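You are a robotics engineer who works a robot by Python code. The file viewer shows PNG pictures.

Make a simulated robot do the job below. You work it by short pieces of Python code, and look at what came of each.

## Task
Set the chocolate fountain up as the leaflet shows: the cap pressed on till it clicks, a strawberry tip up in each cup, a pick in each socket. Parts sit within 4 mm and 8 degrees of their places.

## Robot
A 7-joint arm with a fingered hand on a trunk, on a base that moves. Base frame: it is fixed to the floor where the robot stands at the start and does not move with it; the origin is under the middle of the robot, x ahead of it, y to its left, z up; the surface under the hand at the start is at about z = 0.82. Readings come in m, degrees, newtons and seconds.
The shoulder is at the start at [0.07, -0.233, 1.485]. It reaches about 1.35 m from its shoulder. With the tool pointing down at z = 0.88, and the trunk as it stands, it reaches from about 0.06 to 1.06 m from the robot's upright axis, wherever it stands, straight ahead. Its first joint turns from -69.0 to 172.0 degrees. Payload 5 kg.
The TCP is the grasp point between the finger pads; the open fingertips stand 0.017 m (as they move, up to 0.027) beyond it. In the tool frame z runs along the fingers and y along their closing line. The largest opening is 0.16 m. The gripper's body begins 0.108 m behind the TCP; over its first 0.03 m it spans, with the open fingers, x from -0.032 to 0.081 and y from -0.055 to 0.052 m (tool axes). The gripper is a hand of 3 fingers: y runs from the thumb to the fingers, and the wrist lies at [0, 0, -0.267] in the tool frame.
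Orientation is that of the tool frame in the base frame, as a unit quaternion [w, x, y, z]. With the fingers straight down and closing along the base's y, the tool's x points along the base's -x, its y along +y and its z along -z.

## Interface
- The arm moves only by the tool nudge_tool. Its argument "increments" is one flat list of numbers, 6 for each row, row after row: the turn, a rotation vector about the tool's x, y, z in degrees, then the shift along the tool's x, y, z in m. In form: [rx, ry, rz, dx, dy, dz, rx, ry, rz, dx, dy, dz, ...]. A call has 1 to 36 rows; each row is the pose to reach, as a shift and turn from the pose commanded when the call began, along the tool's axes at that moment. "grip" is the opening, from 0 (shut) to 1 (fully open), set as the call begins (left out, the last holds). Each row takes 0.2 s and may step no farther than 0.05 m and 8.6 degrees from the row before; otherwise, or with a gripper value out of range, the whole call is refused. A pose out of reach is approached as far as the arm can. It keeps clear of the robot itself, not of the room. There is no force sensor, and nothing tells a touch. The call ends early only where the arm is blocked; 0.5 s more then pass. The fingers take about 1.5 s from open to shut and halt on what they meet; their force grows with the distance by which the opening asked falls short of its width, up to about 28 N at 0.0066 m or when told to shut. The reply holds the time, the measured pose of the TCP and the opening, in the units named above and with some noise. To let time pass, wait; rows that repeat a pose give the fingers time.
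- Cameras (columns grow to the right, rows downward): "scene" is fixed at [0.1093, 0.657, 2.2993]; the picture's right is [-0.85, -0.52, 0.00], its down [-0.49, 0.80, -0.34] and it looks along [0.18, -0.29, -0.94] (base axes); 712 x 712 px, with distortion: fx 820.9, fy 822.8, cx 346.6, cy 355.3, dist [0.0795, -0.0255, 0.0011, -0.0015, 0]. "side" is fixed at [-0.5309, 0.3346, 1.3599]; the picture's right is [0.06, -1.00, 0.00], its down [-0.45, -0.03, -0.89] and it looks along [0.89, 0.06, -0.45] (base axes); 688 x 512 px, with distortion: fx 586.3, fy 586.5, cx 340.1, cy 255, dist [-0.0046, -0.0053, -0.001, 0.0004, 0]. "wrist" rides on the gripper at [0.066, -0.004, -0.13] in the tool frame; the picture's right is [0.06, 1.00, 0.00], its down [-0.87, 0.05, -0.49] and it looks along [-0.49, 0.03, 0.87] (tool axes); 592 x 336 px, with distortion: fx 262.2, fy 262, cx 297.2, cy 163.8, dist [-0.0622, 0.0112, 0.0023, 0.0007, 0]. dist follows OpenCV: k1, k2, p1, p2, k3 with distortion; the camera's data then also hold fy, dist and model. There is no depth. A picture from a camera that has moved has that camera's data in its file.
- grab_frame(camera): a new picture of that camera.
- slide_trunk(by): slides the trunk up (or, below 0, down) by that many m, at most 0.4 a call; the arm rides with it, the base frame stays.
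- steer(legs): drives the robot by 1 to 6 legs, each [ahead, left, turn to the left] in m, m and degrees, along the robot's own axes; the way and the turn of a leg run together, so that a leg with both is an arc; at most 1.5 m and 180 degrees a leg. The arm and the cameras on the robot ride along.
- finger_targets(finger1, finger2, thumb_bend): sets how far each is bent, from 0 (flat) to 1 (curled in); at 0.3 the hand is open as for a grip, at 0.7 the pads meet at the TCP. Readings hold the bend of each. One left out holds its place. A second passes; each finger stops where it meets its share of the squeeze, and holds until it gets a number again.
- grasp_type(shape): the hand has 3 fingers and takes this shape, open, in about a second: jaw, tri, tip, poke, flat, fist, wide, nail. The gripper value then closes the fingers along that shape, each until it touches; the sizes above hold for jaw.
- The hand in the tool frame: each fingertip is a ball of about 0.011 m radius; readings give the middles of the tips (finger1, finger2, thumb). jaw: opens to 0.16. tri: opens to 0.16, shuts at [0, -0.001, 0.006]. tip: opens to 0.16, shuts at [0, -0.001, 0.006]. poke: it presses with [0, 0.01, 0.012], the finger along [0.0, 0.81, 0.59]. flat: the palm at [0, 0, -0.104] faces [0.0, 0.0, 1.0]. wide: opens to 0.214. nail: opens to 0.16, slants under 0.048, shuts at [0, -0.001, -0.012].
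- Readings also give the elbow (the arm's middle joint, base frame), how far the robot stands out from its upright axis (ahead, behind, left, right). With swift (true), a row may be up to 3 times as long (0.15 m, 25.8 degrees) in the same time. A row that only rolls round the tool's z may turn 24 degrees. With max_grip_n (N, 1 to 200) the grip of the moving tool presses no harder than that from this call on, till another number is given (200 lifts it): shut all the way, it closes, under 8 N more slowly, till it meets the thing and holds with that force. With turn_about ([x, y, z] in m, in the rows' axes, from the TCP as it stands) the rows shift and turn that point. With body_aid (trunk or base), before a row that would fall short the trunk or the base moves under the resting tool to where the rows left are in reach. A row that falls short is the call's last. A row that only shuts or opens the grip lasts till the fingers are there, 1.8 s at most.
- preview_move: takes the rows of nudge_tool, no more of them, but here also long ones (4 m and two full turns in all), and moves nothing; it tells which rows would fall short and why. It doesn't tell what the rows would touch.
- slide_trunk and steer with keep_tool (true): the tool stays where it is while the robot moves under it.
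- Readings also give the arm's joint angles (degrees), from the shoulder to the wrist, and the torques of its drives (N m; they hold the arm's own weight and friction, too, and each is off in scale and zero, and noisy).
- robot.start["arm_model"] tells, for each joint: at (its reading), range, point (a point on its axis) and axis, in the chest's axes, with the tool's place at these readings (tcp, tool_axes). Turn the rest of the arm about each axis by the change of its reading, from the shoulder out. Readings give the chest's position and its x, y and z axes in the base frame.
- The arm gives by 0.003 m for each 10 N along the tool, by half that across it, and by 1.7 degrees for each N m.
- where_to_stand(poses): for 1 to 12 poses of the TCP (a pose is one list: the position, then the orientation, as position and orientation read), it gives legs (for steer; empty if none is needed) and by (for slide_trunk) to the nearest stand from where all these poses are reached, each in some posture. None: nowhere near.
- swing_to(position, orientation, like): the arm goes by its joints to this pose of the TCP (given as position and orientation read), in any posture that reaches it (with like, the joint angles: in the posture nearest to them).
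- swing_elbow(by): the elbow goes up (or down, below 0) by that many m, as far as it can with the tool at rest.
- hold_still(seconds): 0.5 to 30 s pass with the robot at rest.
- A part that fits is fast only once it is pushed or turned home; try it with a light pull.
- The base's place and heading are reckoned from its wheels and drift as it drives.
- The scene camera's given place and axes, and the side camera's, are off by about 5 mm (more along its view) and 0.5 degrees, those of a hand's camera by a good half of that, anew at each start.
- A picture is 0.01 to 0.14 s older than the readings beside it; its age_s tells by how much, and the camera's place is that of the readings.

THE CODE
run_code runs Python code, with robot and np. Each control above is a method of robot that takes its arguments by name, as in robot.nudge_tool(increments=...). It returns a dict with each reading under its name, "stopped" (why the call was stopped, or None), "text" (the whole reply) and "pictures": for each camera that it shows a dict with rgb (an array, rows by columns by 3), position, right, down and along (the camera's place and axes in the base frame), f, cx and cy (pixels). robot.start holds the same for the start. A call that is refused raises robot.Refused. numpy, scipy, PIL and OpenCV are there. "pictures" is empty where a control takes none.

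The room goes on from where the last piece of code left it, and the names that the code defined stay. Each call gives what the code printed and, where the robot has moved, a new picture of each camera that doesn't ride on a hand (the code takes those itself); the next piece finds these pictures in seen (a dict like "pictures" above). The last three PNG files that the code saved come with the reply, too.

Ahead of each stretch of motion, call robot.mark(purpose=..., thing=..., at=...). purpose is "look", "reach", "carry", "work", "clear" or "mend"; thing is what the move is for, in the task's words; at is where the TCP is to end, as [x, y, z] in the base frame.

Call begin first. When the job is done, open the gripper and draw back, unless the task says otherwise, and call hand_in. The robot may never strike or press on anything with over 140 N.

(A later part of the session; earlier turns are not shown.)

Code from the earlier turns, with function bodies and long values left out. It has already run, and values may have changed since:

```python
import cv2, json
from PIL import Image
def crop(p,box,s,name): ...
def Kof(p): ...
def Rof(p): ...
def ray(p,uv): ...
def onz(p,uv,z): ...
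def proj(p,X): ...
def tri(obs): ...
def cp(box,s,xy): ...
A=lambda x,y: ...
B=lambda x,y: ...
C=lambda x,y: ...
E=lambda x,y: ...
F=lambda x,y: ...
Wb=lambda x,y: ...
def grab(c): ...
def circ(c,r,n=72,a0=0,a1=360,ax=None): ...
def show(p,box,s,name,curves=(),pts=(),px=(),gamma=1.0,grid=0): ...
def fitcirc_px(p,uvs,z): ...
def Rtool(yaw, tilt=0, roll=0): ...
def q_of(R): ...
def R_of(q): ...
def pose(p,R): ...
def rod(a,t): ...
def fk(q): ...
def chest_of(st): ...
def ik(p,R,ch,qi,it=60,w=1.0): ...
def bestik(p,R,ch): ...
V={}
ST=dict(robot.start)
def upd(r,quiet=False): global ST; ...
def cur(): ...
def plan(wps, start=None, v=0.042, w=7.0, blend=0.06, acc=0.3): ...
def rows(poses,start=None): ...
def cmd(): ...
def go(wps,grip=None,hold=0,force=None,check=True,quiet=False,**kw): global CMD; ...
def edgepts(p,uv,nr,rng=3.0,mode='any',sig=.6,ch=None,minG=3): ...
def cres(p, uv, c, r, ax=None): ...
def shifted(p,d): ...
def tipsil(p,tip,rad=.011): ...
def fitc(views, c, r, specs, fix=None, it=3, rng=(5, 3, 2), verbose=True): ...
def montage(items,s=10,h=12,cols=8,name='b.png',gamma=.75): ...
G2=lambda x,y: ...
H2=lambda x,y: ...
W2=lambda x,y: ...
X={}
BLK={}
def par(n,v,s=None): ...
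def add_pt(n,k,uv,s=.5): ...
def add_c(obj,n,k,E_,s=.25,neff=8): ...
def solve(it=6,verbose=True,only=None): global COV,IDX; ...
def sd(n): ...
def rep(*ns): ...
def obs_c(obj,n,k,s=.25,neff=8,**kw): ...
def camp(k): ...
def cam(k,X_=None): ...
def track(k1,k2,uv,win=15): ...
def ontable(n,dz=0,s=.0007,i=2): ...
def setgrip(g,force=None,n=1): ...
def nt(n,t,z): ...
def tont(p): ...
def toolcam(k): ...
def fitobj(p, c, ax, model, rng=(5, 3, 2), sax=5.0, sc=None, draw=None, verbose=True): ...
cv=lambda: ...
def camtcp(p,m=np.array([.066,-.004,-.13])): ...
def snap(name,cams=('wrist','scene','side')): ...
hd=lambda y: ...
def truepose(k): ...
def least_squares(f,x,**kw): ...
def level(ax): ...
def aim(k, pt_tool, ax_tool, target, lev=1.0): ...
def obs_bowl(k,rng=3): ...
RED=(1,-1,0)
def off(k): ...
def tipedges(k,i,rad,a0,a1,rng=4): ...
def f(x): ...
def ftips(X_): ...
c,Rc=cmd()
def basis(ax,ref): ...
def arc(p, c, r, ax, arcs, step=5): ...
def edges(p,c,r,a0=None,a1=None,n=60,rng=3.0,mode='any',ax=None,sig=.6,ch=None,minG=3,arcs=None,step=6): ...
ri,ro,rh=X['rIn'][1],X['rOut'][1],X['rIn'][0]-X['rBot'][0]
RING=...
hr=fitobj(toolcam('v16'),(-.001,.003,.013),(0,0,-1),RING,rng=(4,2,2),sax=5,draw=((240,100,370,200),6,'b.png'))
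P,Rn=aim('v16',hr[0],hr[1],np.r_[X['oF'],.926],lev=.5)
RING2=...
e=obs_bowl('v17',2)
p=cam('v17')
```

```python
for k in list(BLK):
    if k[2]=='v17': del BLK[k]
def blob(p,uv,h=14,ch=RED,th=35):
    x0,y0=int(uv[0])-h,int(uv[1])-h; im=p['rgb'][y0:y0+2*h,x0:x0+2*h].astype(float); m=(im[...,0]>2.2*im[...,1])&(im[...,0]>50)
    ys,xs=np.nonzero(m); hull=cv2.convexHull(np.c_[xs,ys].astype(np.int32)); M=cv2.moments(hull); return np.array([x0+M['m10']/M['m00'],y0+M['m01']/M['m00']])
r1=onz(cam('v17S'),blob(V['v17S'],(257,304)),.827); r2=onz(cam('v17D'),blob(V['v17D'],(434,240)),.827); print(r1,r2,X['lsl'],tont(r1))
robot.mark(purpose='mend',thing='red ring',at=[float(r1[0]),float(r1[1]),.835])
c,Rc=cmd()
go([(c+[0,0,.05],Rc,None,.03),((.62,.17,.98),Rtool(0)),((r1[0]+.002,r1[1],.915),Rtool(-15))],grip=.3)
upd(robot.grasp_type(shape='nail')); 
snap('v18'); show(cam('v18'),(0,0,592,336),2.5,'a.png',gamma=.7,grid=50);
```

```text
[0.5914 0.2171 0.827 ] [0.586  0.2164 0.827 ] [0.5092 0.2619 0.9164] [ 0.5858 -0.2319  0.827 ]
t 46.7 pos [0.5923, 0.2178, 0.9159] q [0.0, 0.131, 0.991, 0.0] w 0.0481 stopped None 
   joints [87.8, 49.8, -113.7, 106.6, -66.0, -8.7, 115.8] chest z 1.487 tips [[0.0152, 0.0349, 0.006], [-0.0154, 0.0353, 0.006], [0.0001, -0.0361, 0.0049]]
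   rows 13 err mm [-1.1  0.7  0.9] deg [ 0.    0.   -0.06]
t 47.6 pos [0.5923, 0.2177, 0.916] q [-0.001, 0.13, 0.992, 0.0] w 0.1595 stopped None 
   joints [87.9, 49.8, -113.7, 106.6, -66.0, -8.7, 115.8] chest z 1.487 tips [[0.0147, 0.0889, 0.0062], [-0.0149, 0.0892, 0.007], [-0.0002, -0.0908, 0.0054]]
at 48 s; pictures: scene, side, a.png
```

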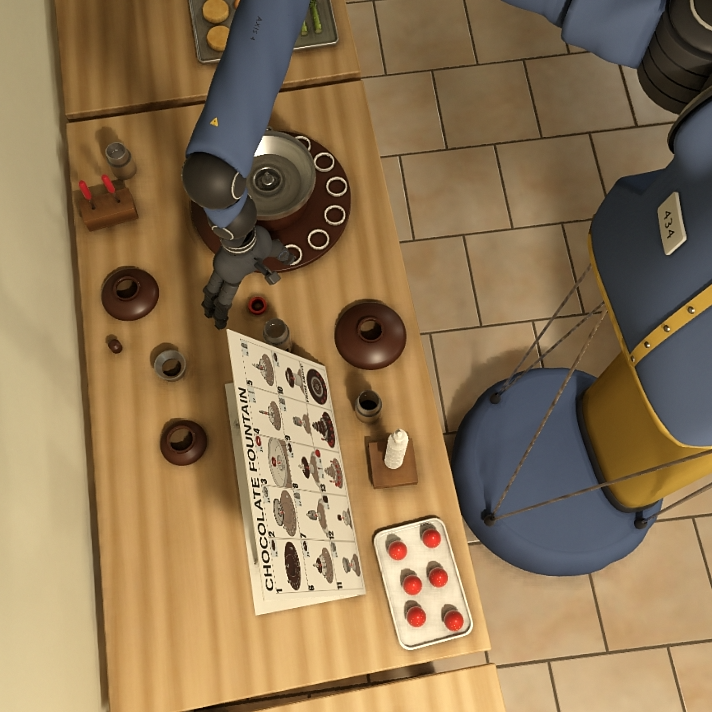

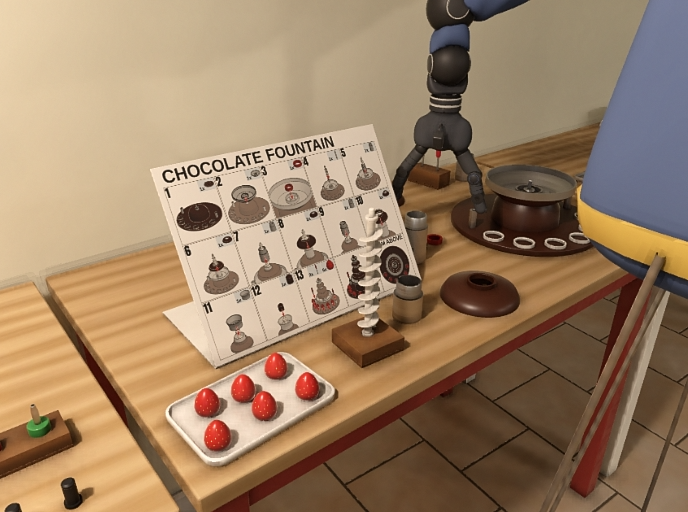

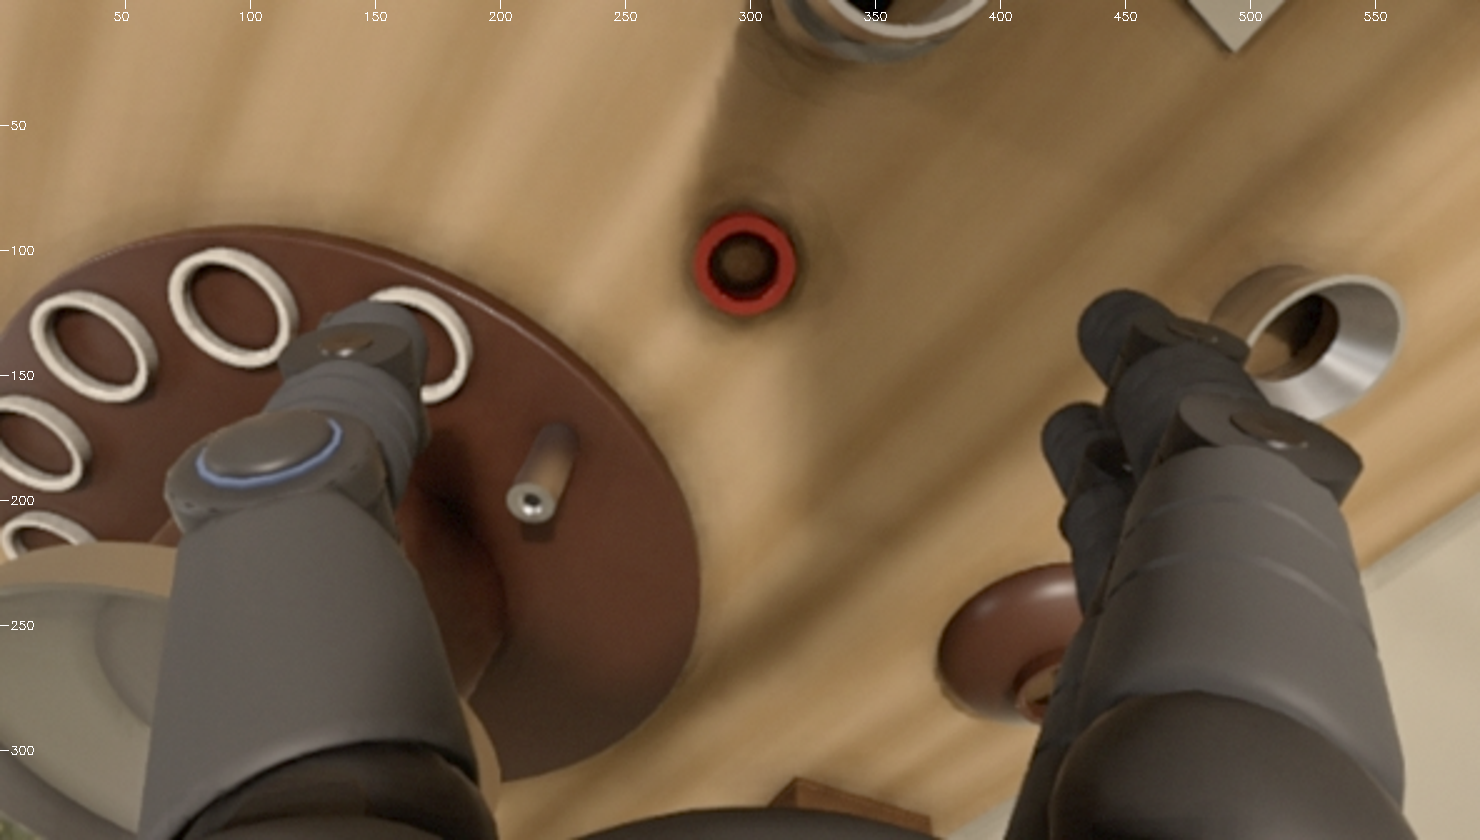

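```python
par('oRing2',onz(cam('v18'),Wb(744,266),.831)[:2])
def obs_c(obj,n,k,s=.25,neff=8,**kw):
    e=edges(cam(k),np.r_[X[obj],X[n][0]],X[n][1],**kw)
    if len(e)>=4: BLK[('c',obj+n,k)]=(camp(k)+[obj,n],lambda X_:cres(cam(k,X_),e,np.r_[X_[obj],X_[n][0]],X_[n][1])/s,min(1.,neff/len(e)))
    return e
obs_c('oRing2','rIn','v18',mode='out',ch=RED,rng=2.5); obs_c('oRing2','rOut','v18',mode='in',ch=RED,rng=2.5,arcs=[(100,260)]); obs_c('oRing2','rIn','v18S',mode='out',ch=RED,rng=2,s=.4)
add_pt('sockA','v18',Wb(532,502),.35); add_pt('footR','v18',Wb(1235,54),.6)
for k in list(BLK):
    if k[1] in('cup1','cup2','cup3'): del BLK[k]
cupS=[G2(744,974),G2(935,868),G2(1049,698),G2(1061,499),G2(973,326),G2(807,210)]
par('cupT',[.838,.0185])
for i,uv in enumerate(cupS):
    par('oCup%d'%i,onz(cam('S'),uv,.838)[:2]); obs_c('oCup%d'%i,'cupT','S',mode='ridge',rng=2,s=.4)
solve(6,False)
for it in range(2):
    e=np.vstack([obs_c('oCup%d'%i,'cupT','v18',mode='ridge',rng=4-2*it,s=.4,minG=40) for i in (1,2)]+[obs_c('oCup0','cupT','v11',mode='ridge',rng=3,s=.4,minG=40)[:0]]); solve(6,it==1)
rep('oRing2','sockA','cupT',*['oCup%d'%i for i in range(6)],'zt','oF')
show(cam('v18'),(0,70,330,230),4,'a.png',px=e,gamma=.8,curves=[circ(np.r_[X['oCup%d'%i],X['cupT'][0]],X['cupT'][1],30) for i in range(6)])
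P,Rn=aim('v18',np.array([0,-.001,0]),np.array([0,0,-1.]),np.r_[X['oRing2'],.865]); print(P)
go([(P,Rn,.02)],grip=.285,hold=2)
snap('v19'); show(cam('v19'),(150,40,450,240),4,'b.png',gamma=.6,curves=[tipsil(cam('v19'),t) for t in ST['fingertips']]);
```

```text
cost 227.7 it 5
wrist [-1.3  2.4 -4.8] [-0.04 -0.02 -0.03] +- [0.4 0.3 0.4] [0.09 0.08 0.07]
scene [-0.3  4.1 -0.9] [-0.14 -0.11 -0.11] +- [3.2 3.  1.7] [0.11 0.12 0.17]
side [-1.1  0.5 -3.4] [-0.51  0.05 -0.5 ] +- [3.2 2.9 2.7] [0.15 0.16 0.16]
bad []
oRing2     [0.591  0.2166] +- [0.5 0.5]
sockA      [0.6433 0.133  0.874 ] +- [0.5 0.5 0.8]
cupT       [2.2681 0.0004] +- [10.4  0.1]
oCup0      [0.1099 0.6504] +- [4.1 2.9]
oCup1      [0.1094 0.6492] +- [4.  3.2]
oCup2      [0.1094 0.6479] +- [4.  3.4]
oCup3      [0.1101 0.6467] +- [4.1 3.7]
oCup4      [0.1112 0.6459] +- [4.4 3.9]
oCup5      [0.1125 0.6458] +- [4.7 3.9]
zt         [0.8223] +- [0.8]
oF         [0.7001 0.0088] +- [0.5 0.5]
[0.5925 0.2171 0.8643]
t 49.3 pos [0.5901, 0.2171, 0.8659] q [-0.001, 0.13, 0.992, 0.0] w 0.0641 stopped None 
   joints [84.8, 48.4, -115.4, 103.7, -62.2, -10.4, 114.1] chest z 1.4836 tips [[0.0143, 0.0349, -0.0088], [-0.0151, 0.0339, -0.009], [-0.0004, -0.0499, 0.0037]]
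   rows 6 err mm [-2.4  0.   1.6] deg [0.08 0.24 0.07]
at 50 s; pictures: scene, side, a.png, b.png
```

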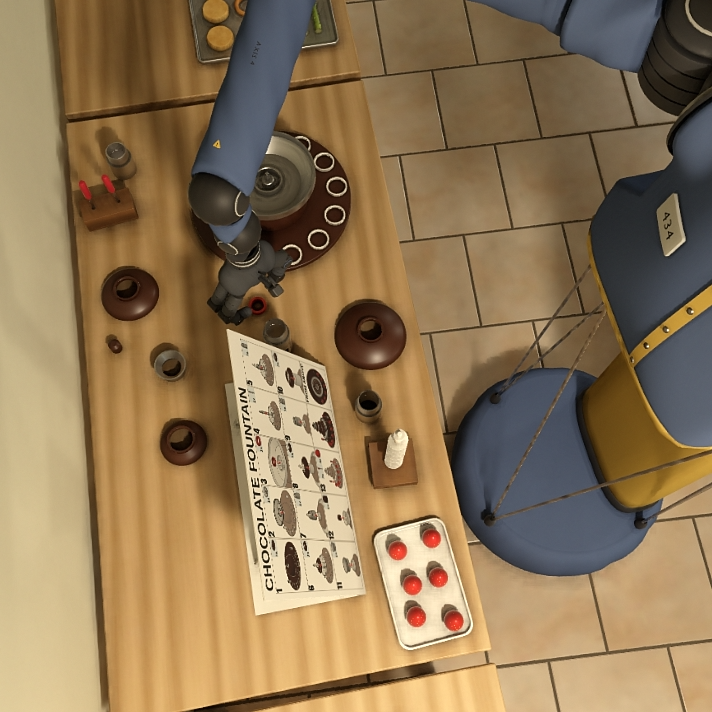

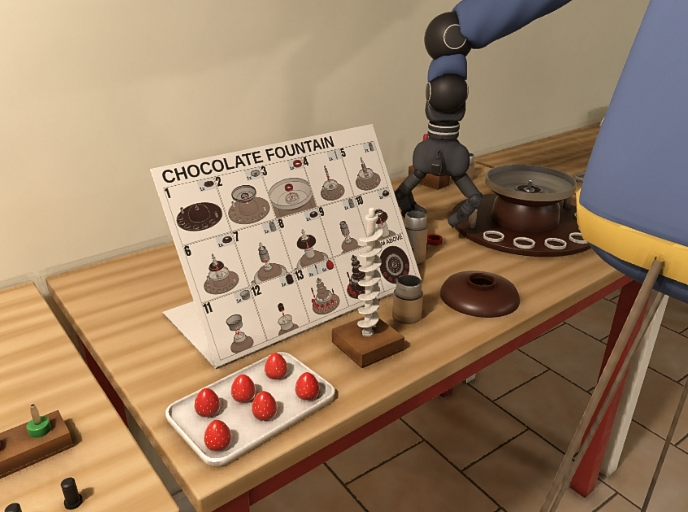

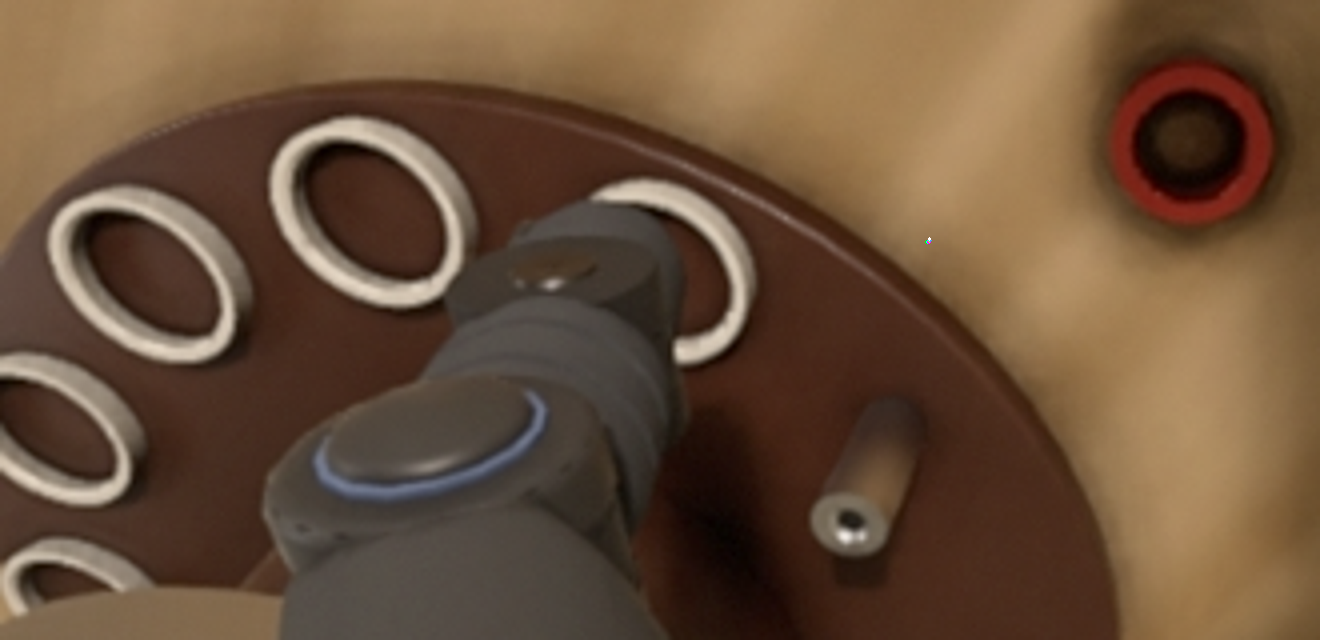

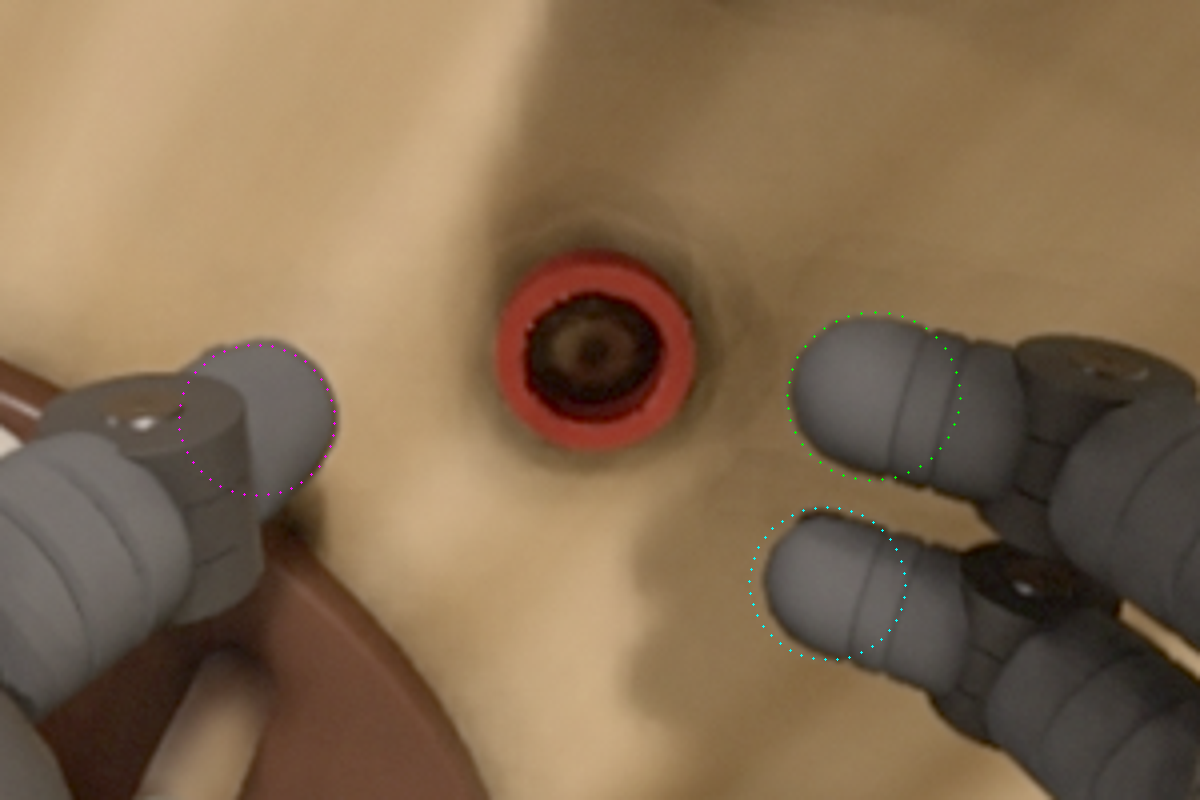

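```python
r=upd(robot.hold_still(seconds=.5)); print(r['text'])
for k in list(BLK):
    if 'Cup' in k[1]: del BLK[k]
X['cupT']=np.array([.841,.0185]); par('cupT',[.841,.0185],[.004,.002])
for i,uv in enumerate(cupS):
    X['oCup%d'%i]=onz(cam('S'),uv,.841)[:2]; obs_c('oCup%d'%i,'cupT','S',mode='ridge',rng=2,s=.4)
for it in range(2):
    e=np.vstack([obs_c('oCup%d'%i,'cupT','v18',mode='ridge',rng=4-2*it,s=.4,minG=30) for i in (1,2,3)]); obs_c('oCup0','cupT','v11',mode='ridge',rng=3,s=.4,minG=30); solve(6,it==1)
rep('oRing2','sockA','cupT',*['oCup%d'%i for i in range(6)],'zt','oF')
show(cam('v18'),(0,70,330,230),4,'a.png',px=e,gamma=.8,curves=[circ(np.r_[X['oCup%d'%i],X['cupT'][0]],X['cupT'][1],30) for i in range(6)])
snap('v20'); show(cam('v20D'),(380,130,500,260),8,'b.png',gamma=.6);
```

```text
t 50.2 pos [0.5901, 0.217, 0.8659] q [-0.001, 0.13, 0.992, 0.0] w 0.0467 stopped None 
   joints [84.8, 48.4, -115.4, 103.7, -62.2, -10.4, 114.1] chest z 1.4836 tips [[0.0148, 0.0321, -0.0125], [-0.0157, 0.0322, -0.0126], [0.0009, -0.0363, -0.0109]]
time: 50.2
position: [0.5901, 0.217, 0.8659]
orientation: [-0.001, 0.13, 0.992, 0.0]
width: 0.0467
shape: nail
bend: [0.63, 0.63, 0.5]
fingertips: [[0.0148, 0.0321, -0.0125], [-0.0157, 0.0322, -0.0126], [0.0009, -0.0363, -0.0109]]
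joint angles: [84.8, 48.4, -115.4, 103.7, -62.2, -10.4, 114.1]
joint torques: [49.38, 2.49, 15.57, 2.01, 0.13, -0.1, -0.02]
elbow: [0.6595, -0.1513, 1.4298]
trunk travel left (down, up): [-0.876, 0.064]
robot x, y, heading: [-0.1176, -0.0399, 45.3]
stands out: [0.775, 0.28, 0.28, 0.734]
chest position: [-0.11, -0.0416, 1.4836]
chest axes: [[0.7004, 0.7137, -0.0044], [-0.7137, 0.7004, 0.0046], [0.0063, -0.0001, 1.0]]
cost 236.9 it 3
wrist [-1.2  2.3 -4.9] [-0.09 -0.05 -0.06] +- [0.4 0.3 0.4] [0.09 0.07 0.07]
scene [ 1.1  3.4 -0.8] [-0.16 -0.17 -0.11] +- [3.5 3.  1.6] [0.11 0.13 0.18]
side [-0.6  0.6 -3.3] [-0.49  0.03 -0.51] +- [3.3 2.9 2.7] [0.15 0.16 0.16]
bad []
oRing2     [0.5912 0.2164] +- [0.5 0.5]
sockA      [0.6435 0.1328 0.8742] +- [0.5 0.5 0.8]
cupT       [0.8401 0.0194] +- [0.8 0.1]
oCup0      [0.5931 0.0944] +- [0.5 0.5]
oCup1      [0.5662 0.0366] +- [0.5 0.6]
oCup2      [ 0.5683 -0.0267] +- [0.5 0.7]
oCup3      [ 0.6004 -0.0837] +- [0.6 0.8]
oCup4      [ 0.6535 -0.1186] +- [0.7 0.9]
oCup5      [ 0.7164 -0.1255] +- [0.7 0.9]
zt         [0.8223] +- [0.8]
oF         [0.7001 0.0088] +- [0.5 0.5]
at 50 s; pictures: scene, side, a.png, b.png
```

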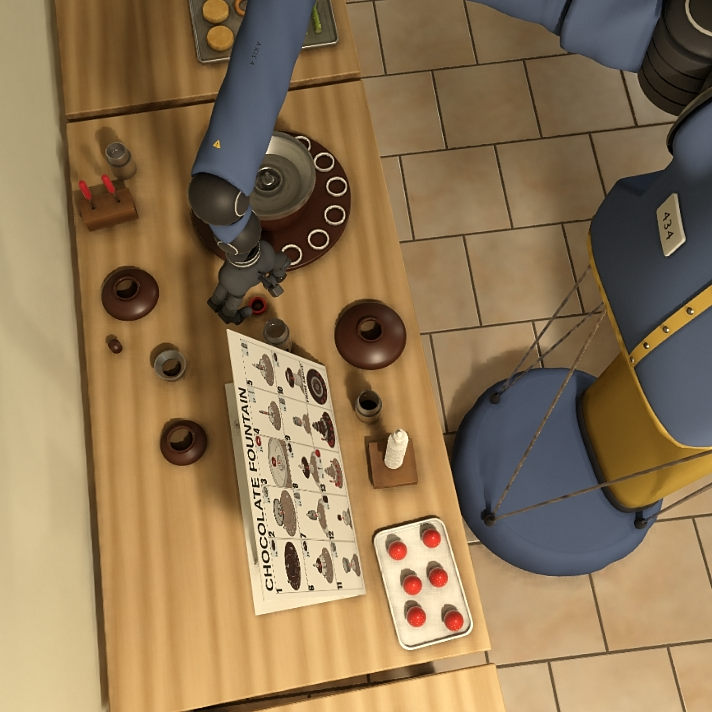

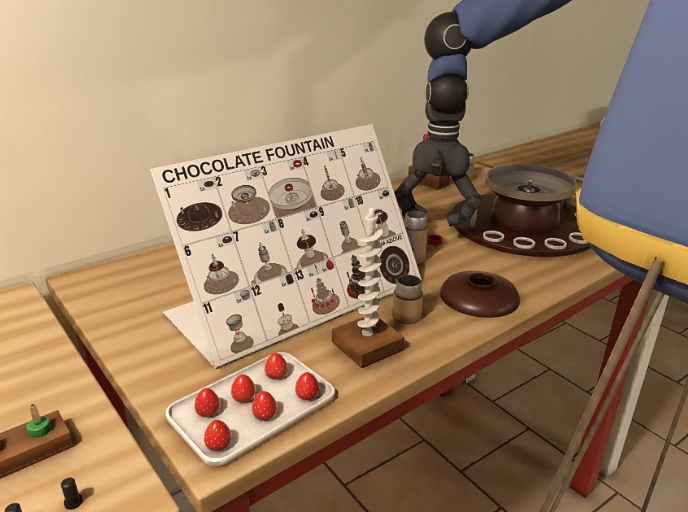

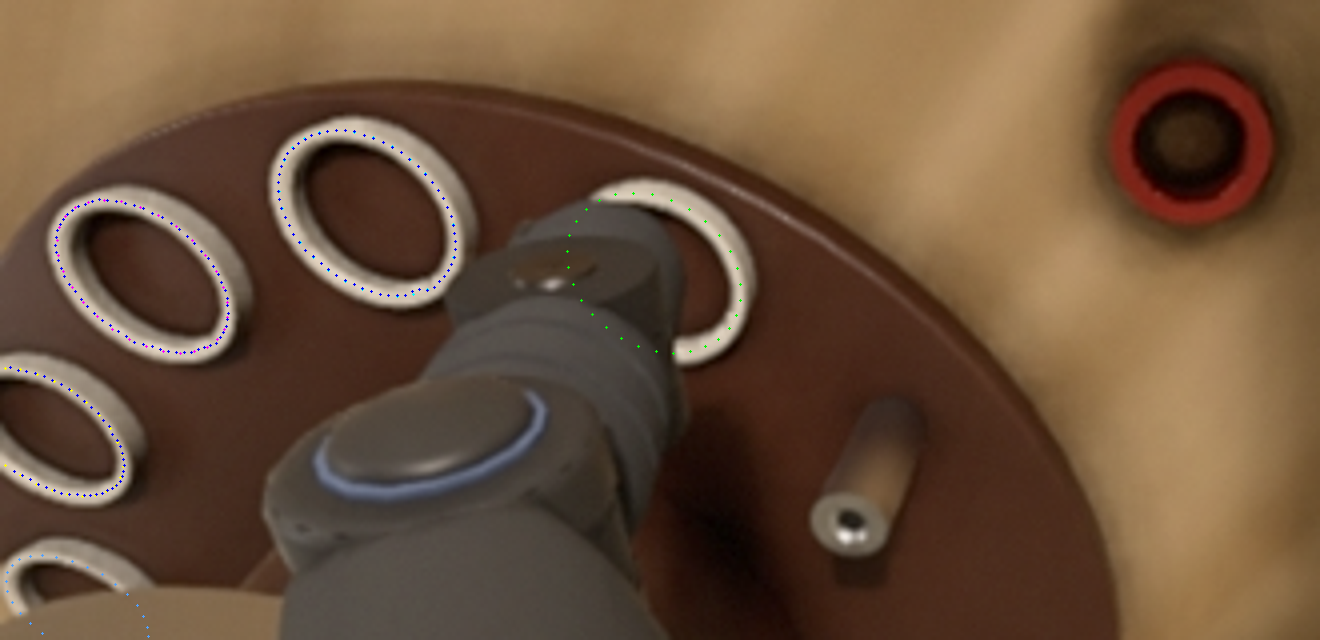

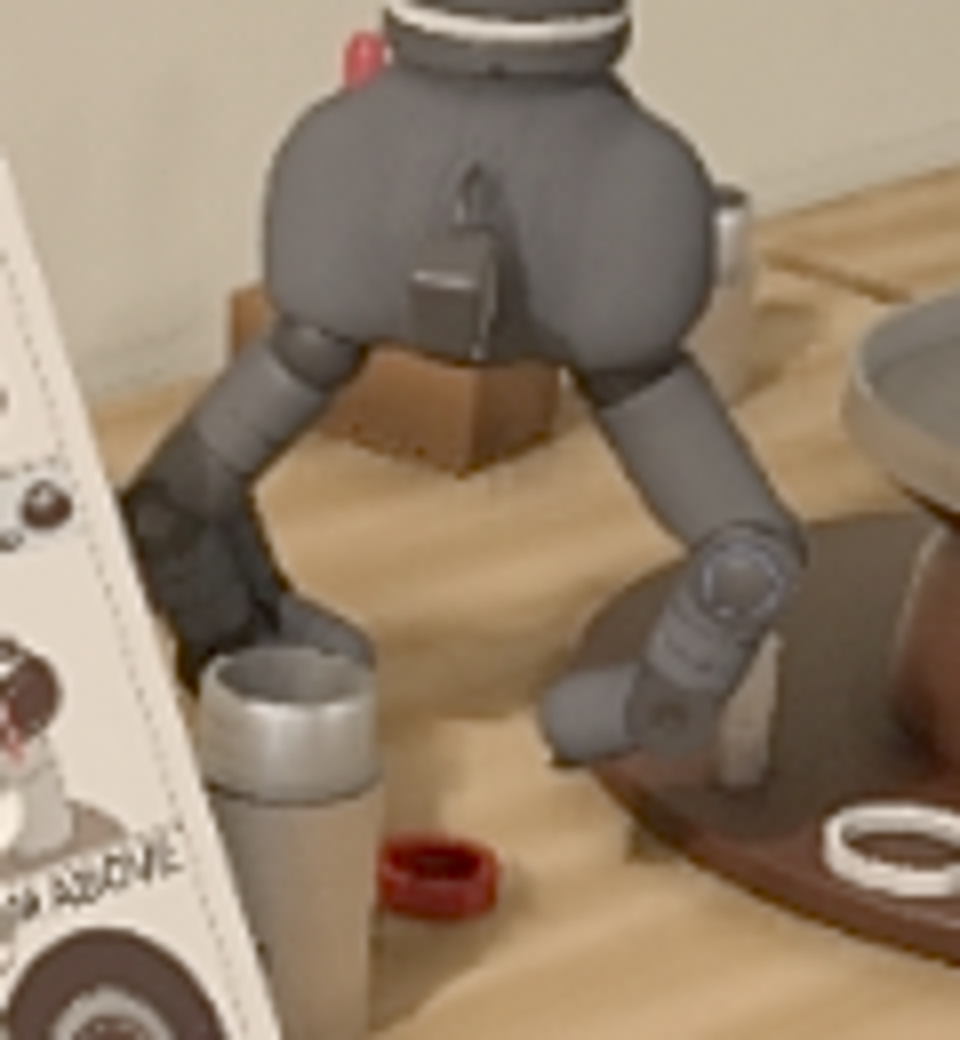

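```python
tp,R=truepose('v20'); D_=cam('v20D')
def onplane(p,uv,o,n): d=ray(p,uv); return p['position']+d*((o-p['position'])@n)/(d@n)
for xy in [(552,764),(575,712)]: print(R.inv().apply(onplane(D_,cp((380,130),8,xy),tp,R.apply([1,0,0]))-tp))
obs_c('oRing2','rIn','v20',mode='out',ch=RED,rng=2.5); obs_c('oRing2','rOut','v20',mode='in',ch=RED,rng=2.5,arcs=[(130,230)]); solve(4,False); rep('oRing2','zt')
P,Rn=aim('v20',np.array([0,-.001,0]),np.array([0,0,-1.]),np.r_[X['oRing2'],X['zt'][0]+.0015],lev=0); print(P)
go([(P+[0,0,.008],Rn,.015,.003),(P,Rn,.005)])
snap('v21',('wrist',)); 
RING0=[(0,ri,dict(mode='out',ch=RED,arcs=[(-60,60),(120,240)])),(0,ro,dict(mode='in',ch=RED,arcs=[(140,220)])),(-rh,ro,dict(mode='in',ch=RED,arcs=[(-45,45)]))]
h0=fitobj(toolcam('v21'),(0,-.001,-.008),(0,0,-1),RING0,rng=(4,2,2),sax=1,draw=((200,110,400,240),5,'a.png'))
```

```text
[-0.     -0.0285  0.0019]
[-0.     -0.033  -0.0135]
oRing2     [0.5912 0.2163] +- [0.4 0.4]
zt         [0.8223] +- [0.8]
[0.5932 0.2174 0.8223]
t 51.5 pos [0.5919, 0.2163, 0.8223] q [-0.001, 0.13, 0.992, -0.001] w 0.0479 stopped None 
   joints [81.3, 47.1, -115.4, 100.4, -59.6, -11.6, 112.1] chest z 1.4836 tips [[0.0148, 0.0335, -0.0111], [-0.0149, 0.0346, -0.0113], [-0.0003, -0.0348, -0.0131]]
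   rows 5 err mm [-1.3 -1.1 -0. ] deg [-0.04  0.25  0.07]
centre [ 0.    -0.001 -0.008] axis [ 0.  0. -1.] n [32, 14, 15] mad 0.90
at 52 s; pictures: scene, side, a.png
```

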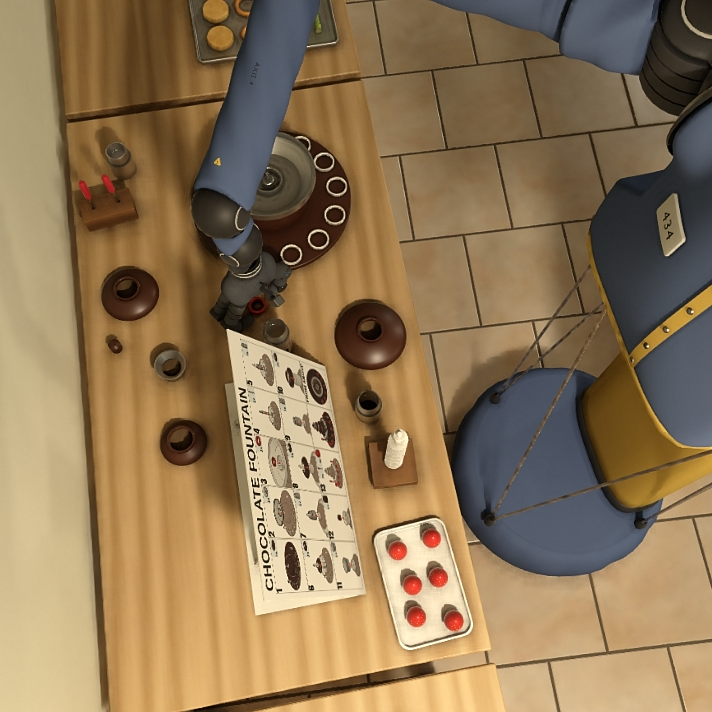

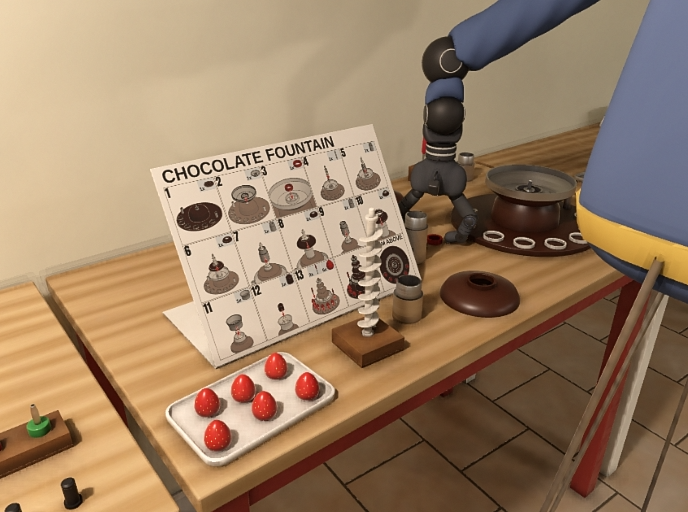

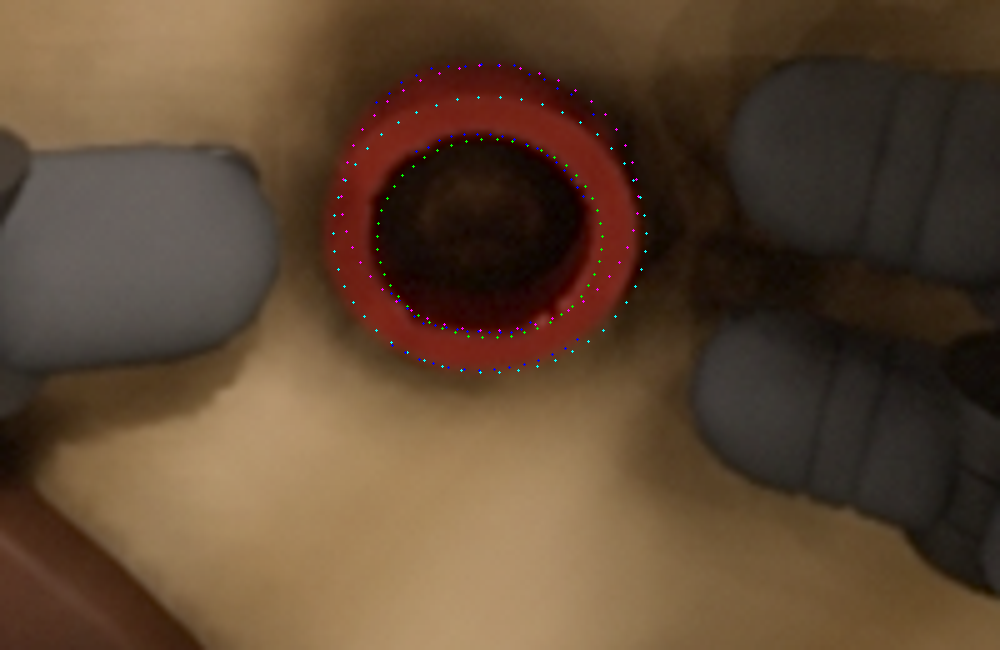

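```python
def circ(c,r,n=72,a0=0,a1=360,ax=None):
    t=np.radians(np.linspace(a0,a1,n,endpoint=(a1-a0)<360)); a,u,w=basis(ax,[1,.0123,.0071] if ax is None or abs(ax[0])<.95*np.linalg.norm(ax) else [0,1,0.])
    return np.array(c)+r*(np.cos(t)[:,None]*u+np.sin(t)[:,None]*w)
def cres(p,uv,c,r,ax=None):
    a,u,w=basis(ax,[1,.0123,.0071]); c=np.array(c,float)
    f=lambda t:proj(p,c+r*(np.cos(t)[:,None]*u+np.sin(t)[:,None]*w))
    T=np.arange(96)*2*np.pi/96; q=f(T); th=T[np.linalg.norm(uv[:,None]-q[None],axis=2).argmin(1)]
    for k in range(2):
        q=f(th); t=(f(th+1e-4)-q)/1e-4; th=th+np.clip(((uv-q)*t).sum(1)/(t*t).sum(1),-.07,.07)
    q=f(th); t=f(th+1e-4)-q; t/=np.linalg.norm(t,axis=1)[:,None]
    return (uv-q)[:,0]*t[:,1]-(uv-q)[:,1]*t[:,0]
h0=fitobj(toolcam('v21'),(0,-.001,-.008),(0,0,-1),RING0,rng=(4,2,2),sax=1)
setgrip(0,force=5); snap('v22',('wrist',))
a=show(toolcam('v22'),(220,110,390,230),5,None,gamma=.5); print(ST['bend'])
Image.fromarray(a).save('a.png')
```

```text
centre [-0.0004 -0.0022 -0.0062] axis [ 0.0376 -0.0033 -0.9993] n [42, 14, 13] mad 0.18
t 53.1 pos [0.5924, 0.2158, 0.8219] q [-0.001, 0.13, 0.992, 0.0] w 0.0228 stopped None 
   joints [81.2, 47.2, -115.4, 100.4, -59.5, -11.7, 112.0] chest z 1.4836 tips [[0.0147, 0.0215, -0.012], [-0.015, 0.0211, -0.0116], [0.0003, -0.0253, -0.0139]]
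[0.7, 0.7, 0.53]
at 53 s; pictures: scene, side, a.png
```

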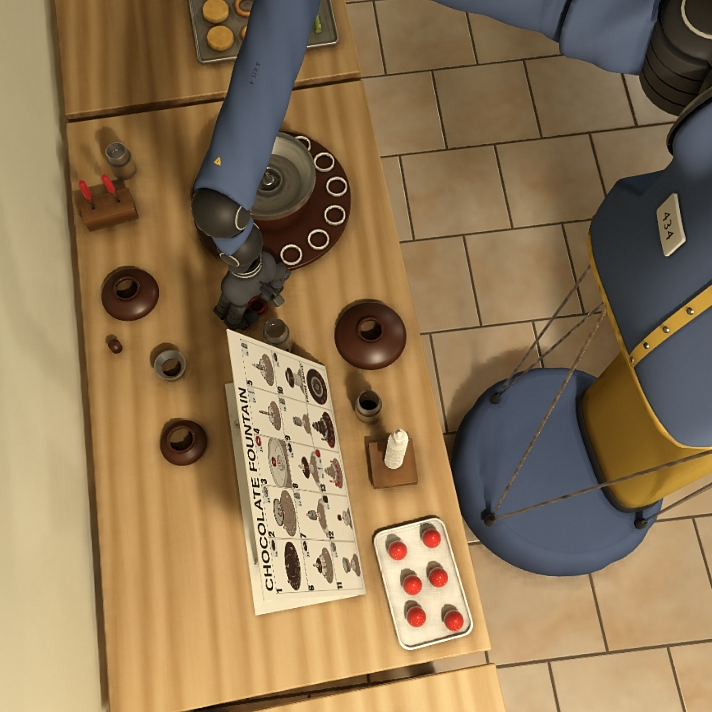

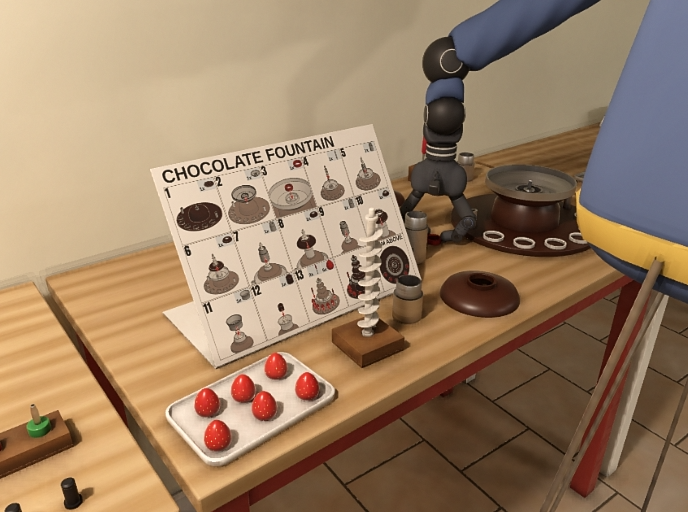

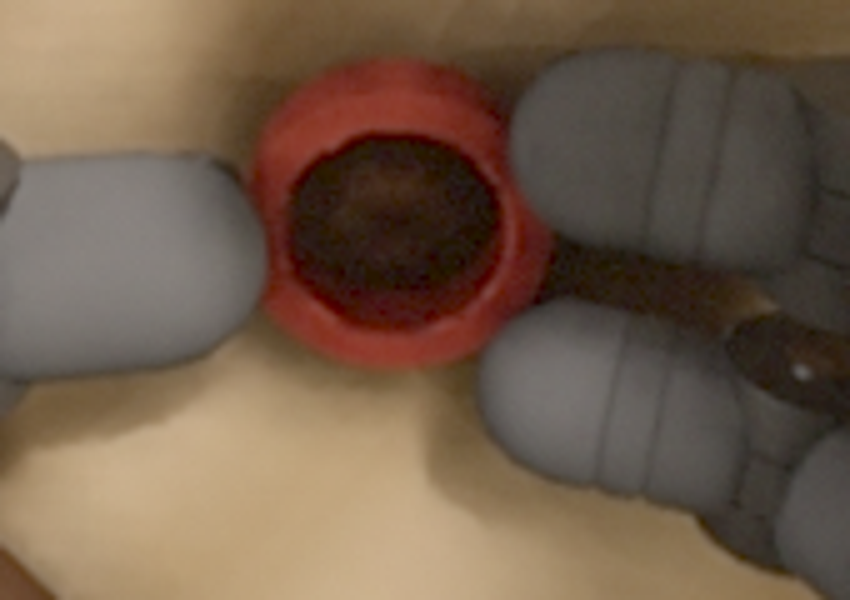

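```python
c,Rc=cmd()
go([(c+[0,0,.035],Rc,.008)])
snap('v23')
hr=fitobj(toolcam('v23'),(0,.001,-.005),(0,0,-1),RING,rng=(4,2,2),sax=8,draw=((220,110,390,230),6,'a.png'))
show(cam('v23D'),(400,180,490,250),10,'b.png',gamma=.6);
```

```text
t 54.5 pos [0.5922, 0.2187, 0.8599] q [0.002, 0.131, 0.991, -0.002] w 0.0218 stopped None 
   joints [83.6, 47.9, -114.9, 102.7, -62.1, -11.0, 113.7] chest z 1.4877 tips [[0.0148, 0.0214, -0.0113], [-0.0145, 0.0211, -0.011], [0.0006, -0.0257, -0.0133]]
   rows 5 err mm [-1.   1.3  2.6] deg [-0.2  -0.07 -0.06]
centre [ 0.0004  0.0001 -0.0069] axis [-0.0016  0.0165 -0.9999] n [23, 13, 12, 9] mad 0.21
at 55 s; pictures: scene, side, a.png, b.png
```

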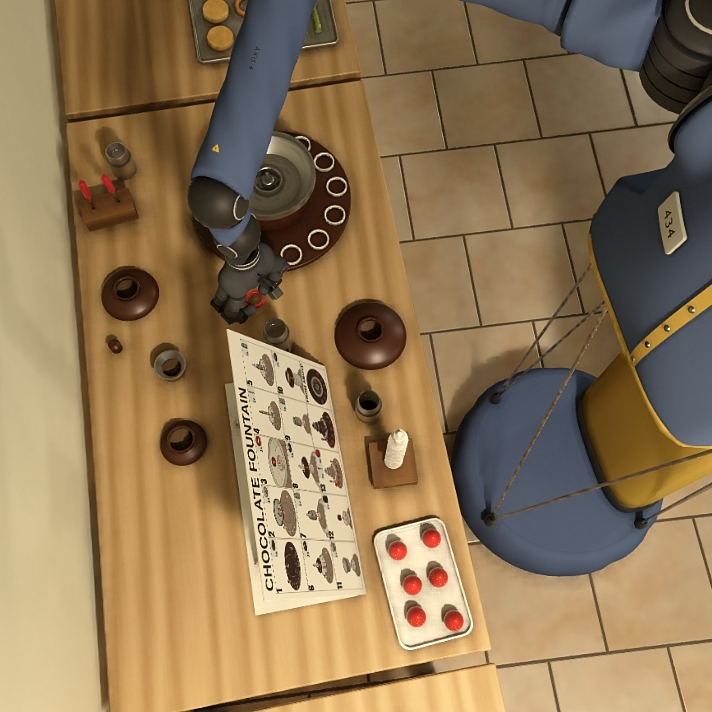

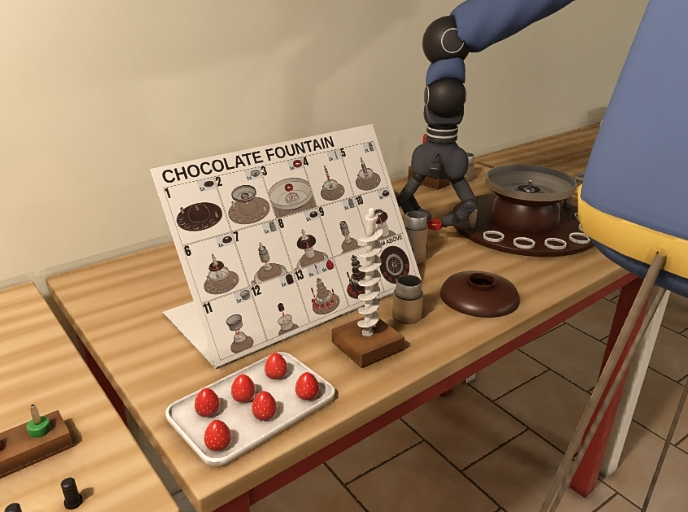

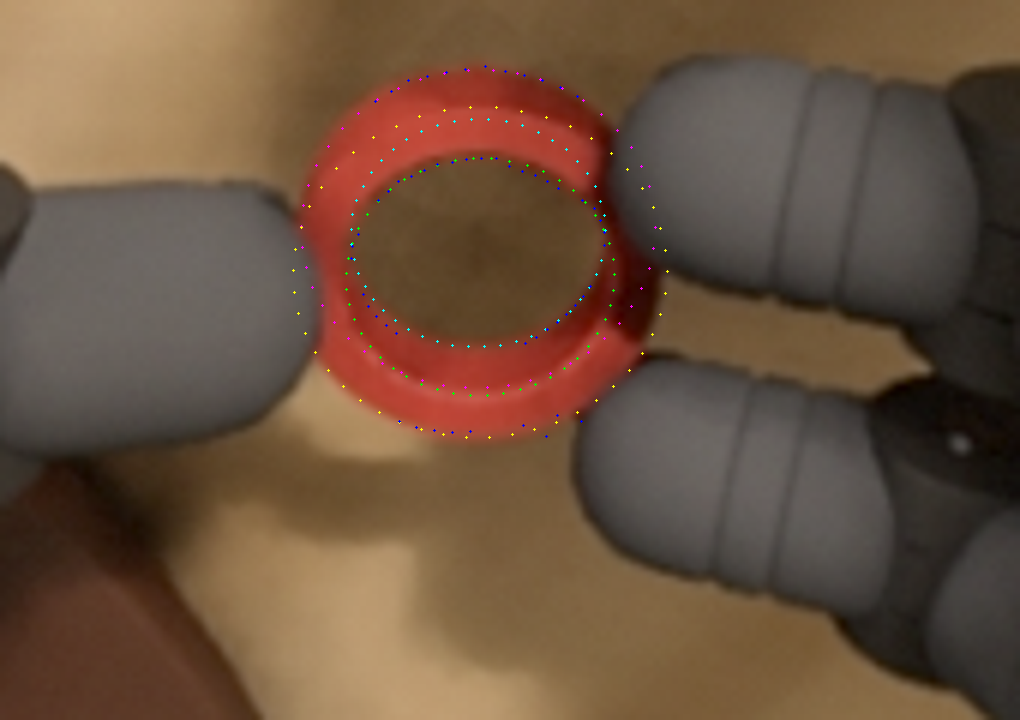

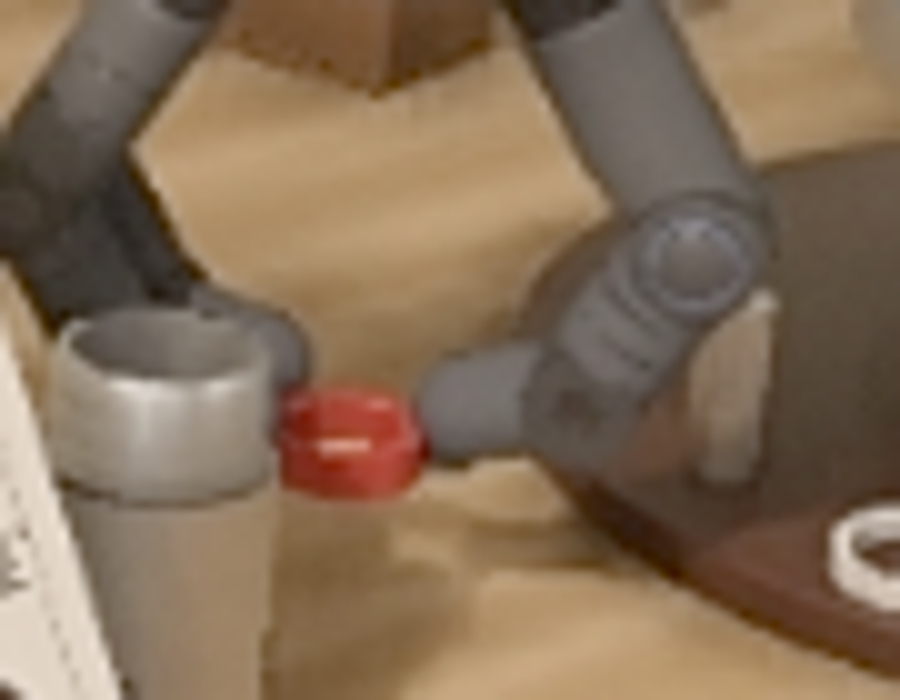

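```python
robot.mark(purpose='carry',thing='red ring',at=[0.70,0.009,0.909])
P,Rn=aim('v23',hr[0],hr[1],np.r_[X['oF'],.940],lev=0); print(P)
c,Rc=cmd()
go([(c+[0.003,-.005,.10],Rn,None,.04),(P+[0,0,.035],Rn,None,.025),(P,Rn,.012)],acc=.22)
snap('v24')
RING2=[(0,ri,dict(mode='out',ch=RED,arcs=[(-75,75)])),(-rh,ri,dict(mode='out',ch=RED,arcs=[(115,245)])),(-rh,ro,dict(mode='in',ch=RED,arcs=[(-35,35)])),(0,ro,dict(mode='in',ch=RED,arcs=[(150,210)]))]
hr2=fitobj(toolcam('v24'),hr[0],hr[1],RING2,rng=(3,2),sax=3,draw=((220,110,390,230),6,'b.png'))
p=cam('v24')
show(p,(130,20,470,260),4,'a.png',gamma=.7,curves=[circ(np.r_[X['oF'],X['bossT'][0]],X['bossT'][1],30)]+[circ(np.r_[X['oB2'],X[n][0]],X[n][1],60) for n in ['bCol2','bFloor2','bBand2']],pts=[X['peg']]);
```

```text
[0.7009 0.0077 0.9314]
t 58.0 pos [0.6989, 0.0077, 0.9325] q [0.002, 0.13, 0.992, -0.002] w 0.0218 stopped None 
   joints [91.1, 71.2, -116.0, 107.1, -66.3, -7.4, 94.9] chest z 1.4879 tips [[0.0148, 0.0214, -0.0113], [-0.0152, 0.0205, -0.0103], [0.0006, -0.0257, -0.0133]]
   rows 15 err mm [-2.   0.   1.1] deg [-0.2  -0.07  0.07]
centre [ 0.001  -0.0005 -0.0075] axis [ 0.0144 -0.0174 -0.9997] n [26, 20, 12, 11] mad 0.12
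at 58 s; pictures: scene, side, b.png, a.png
```

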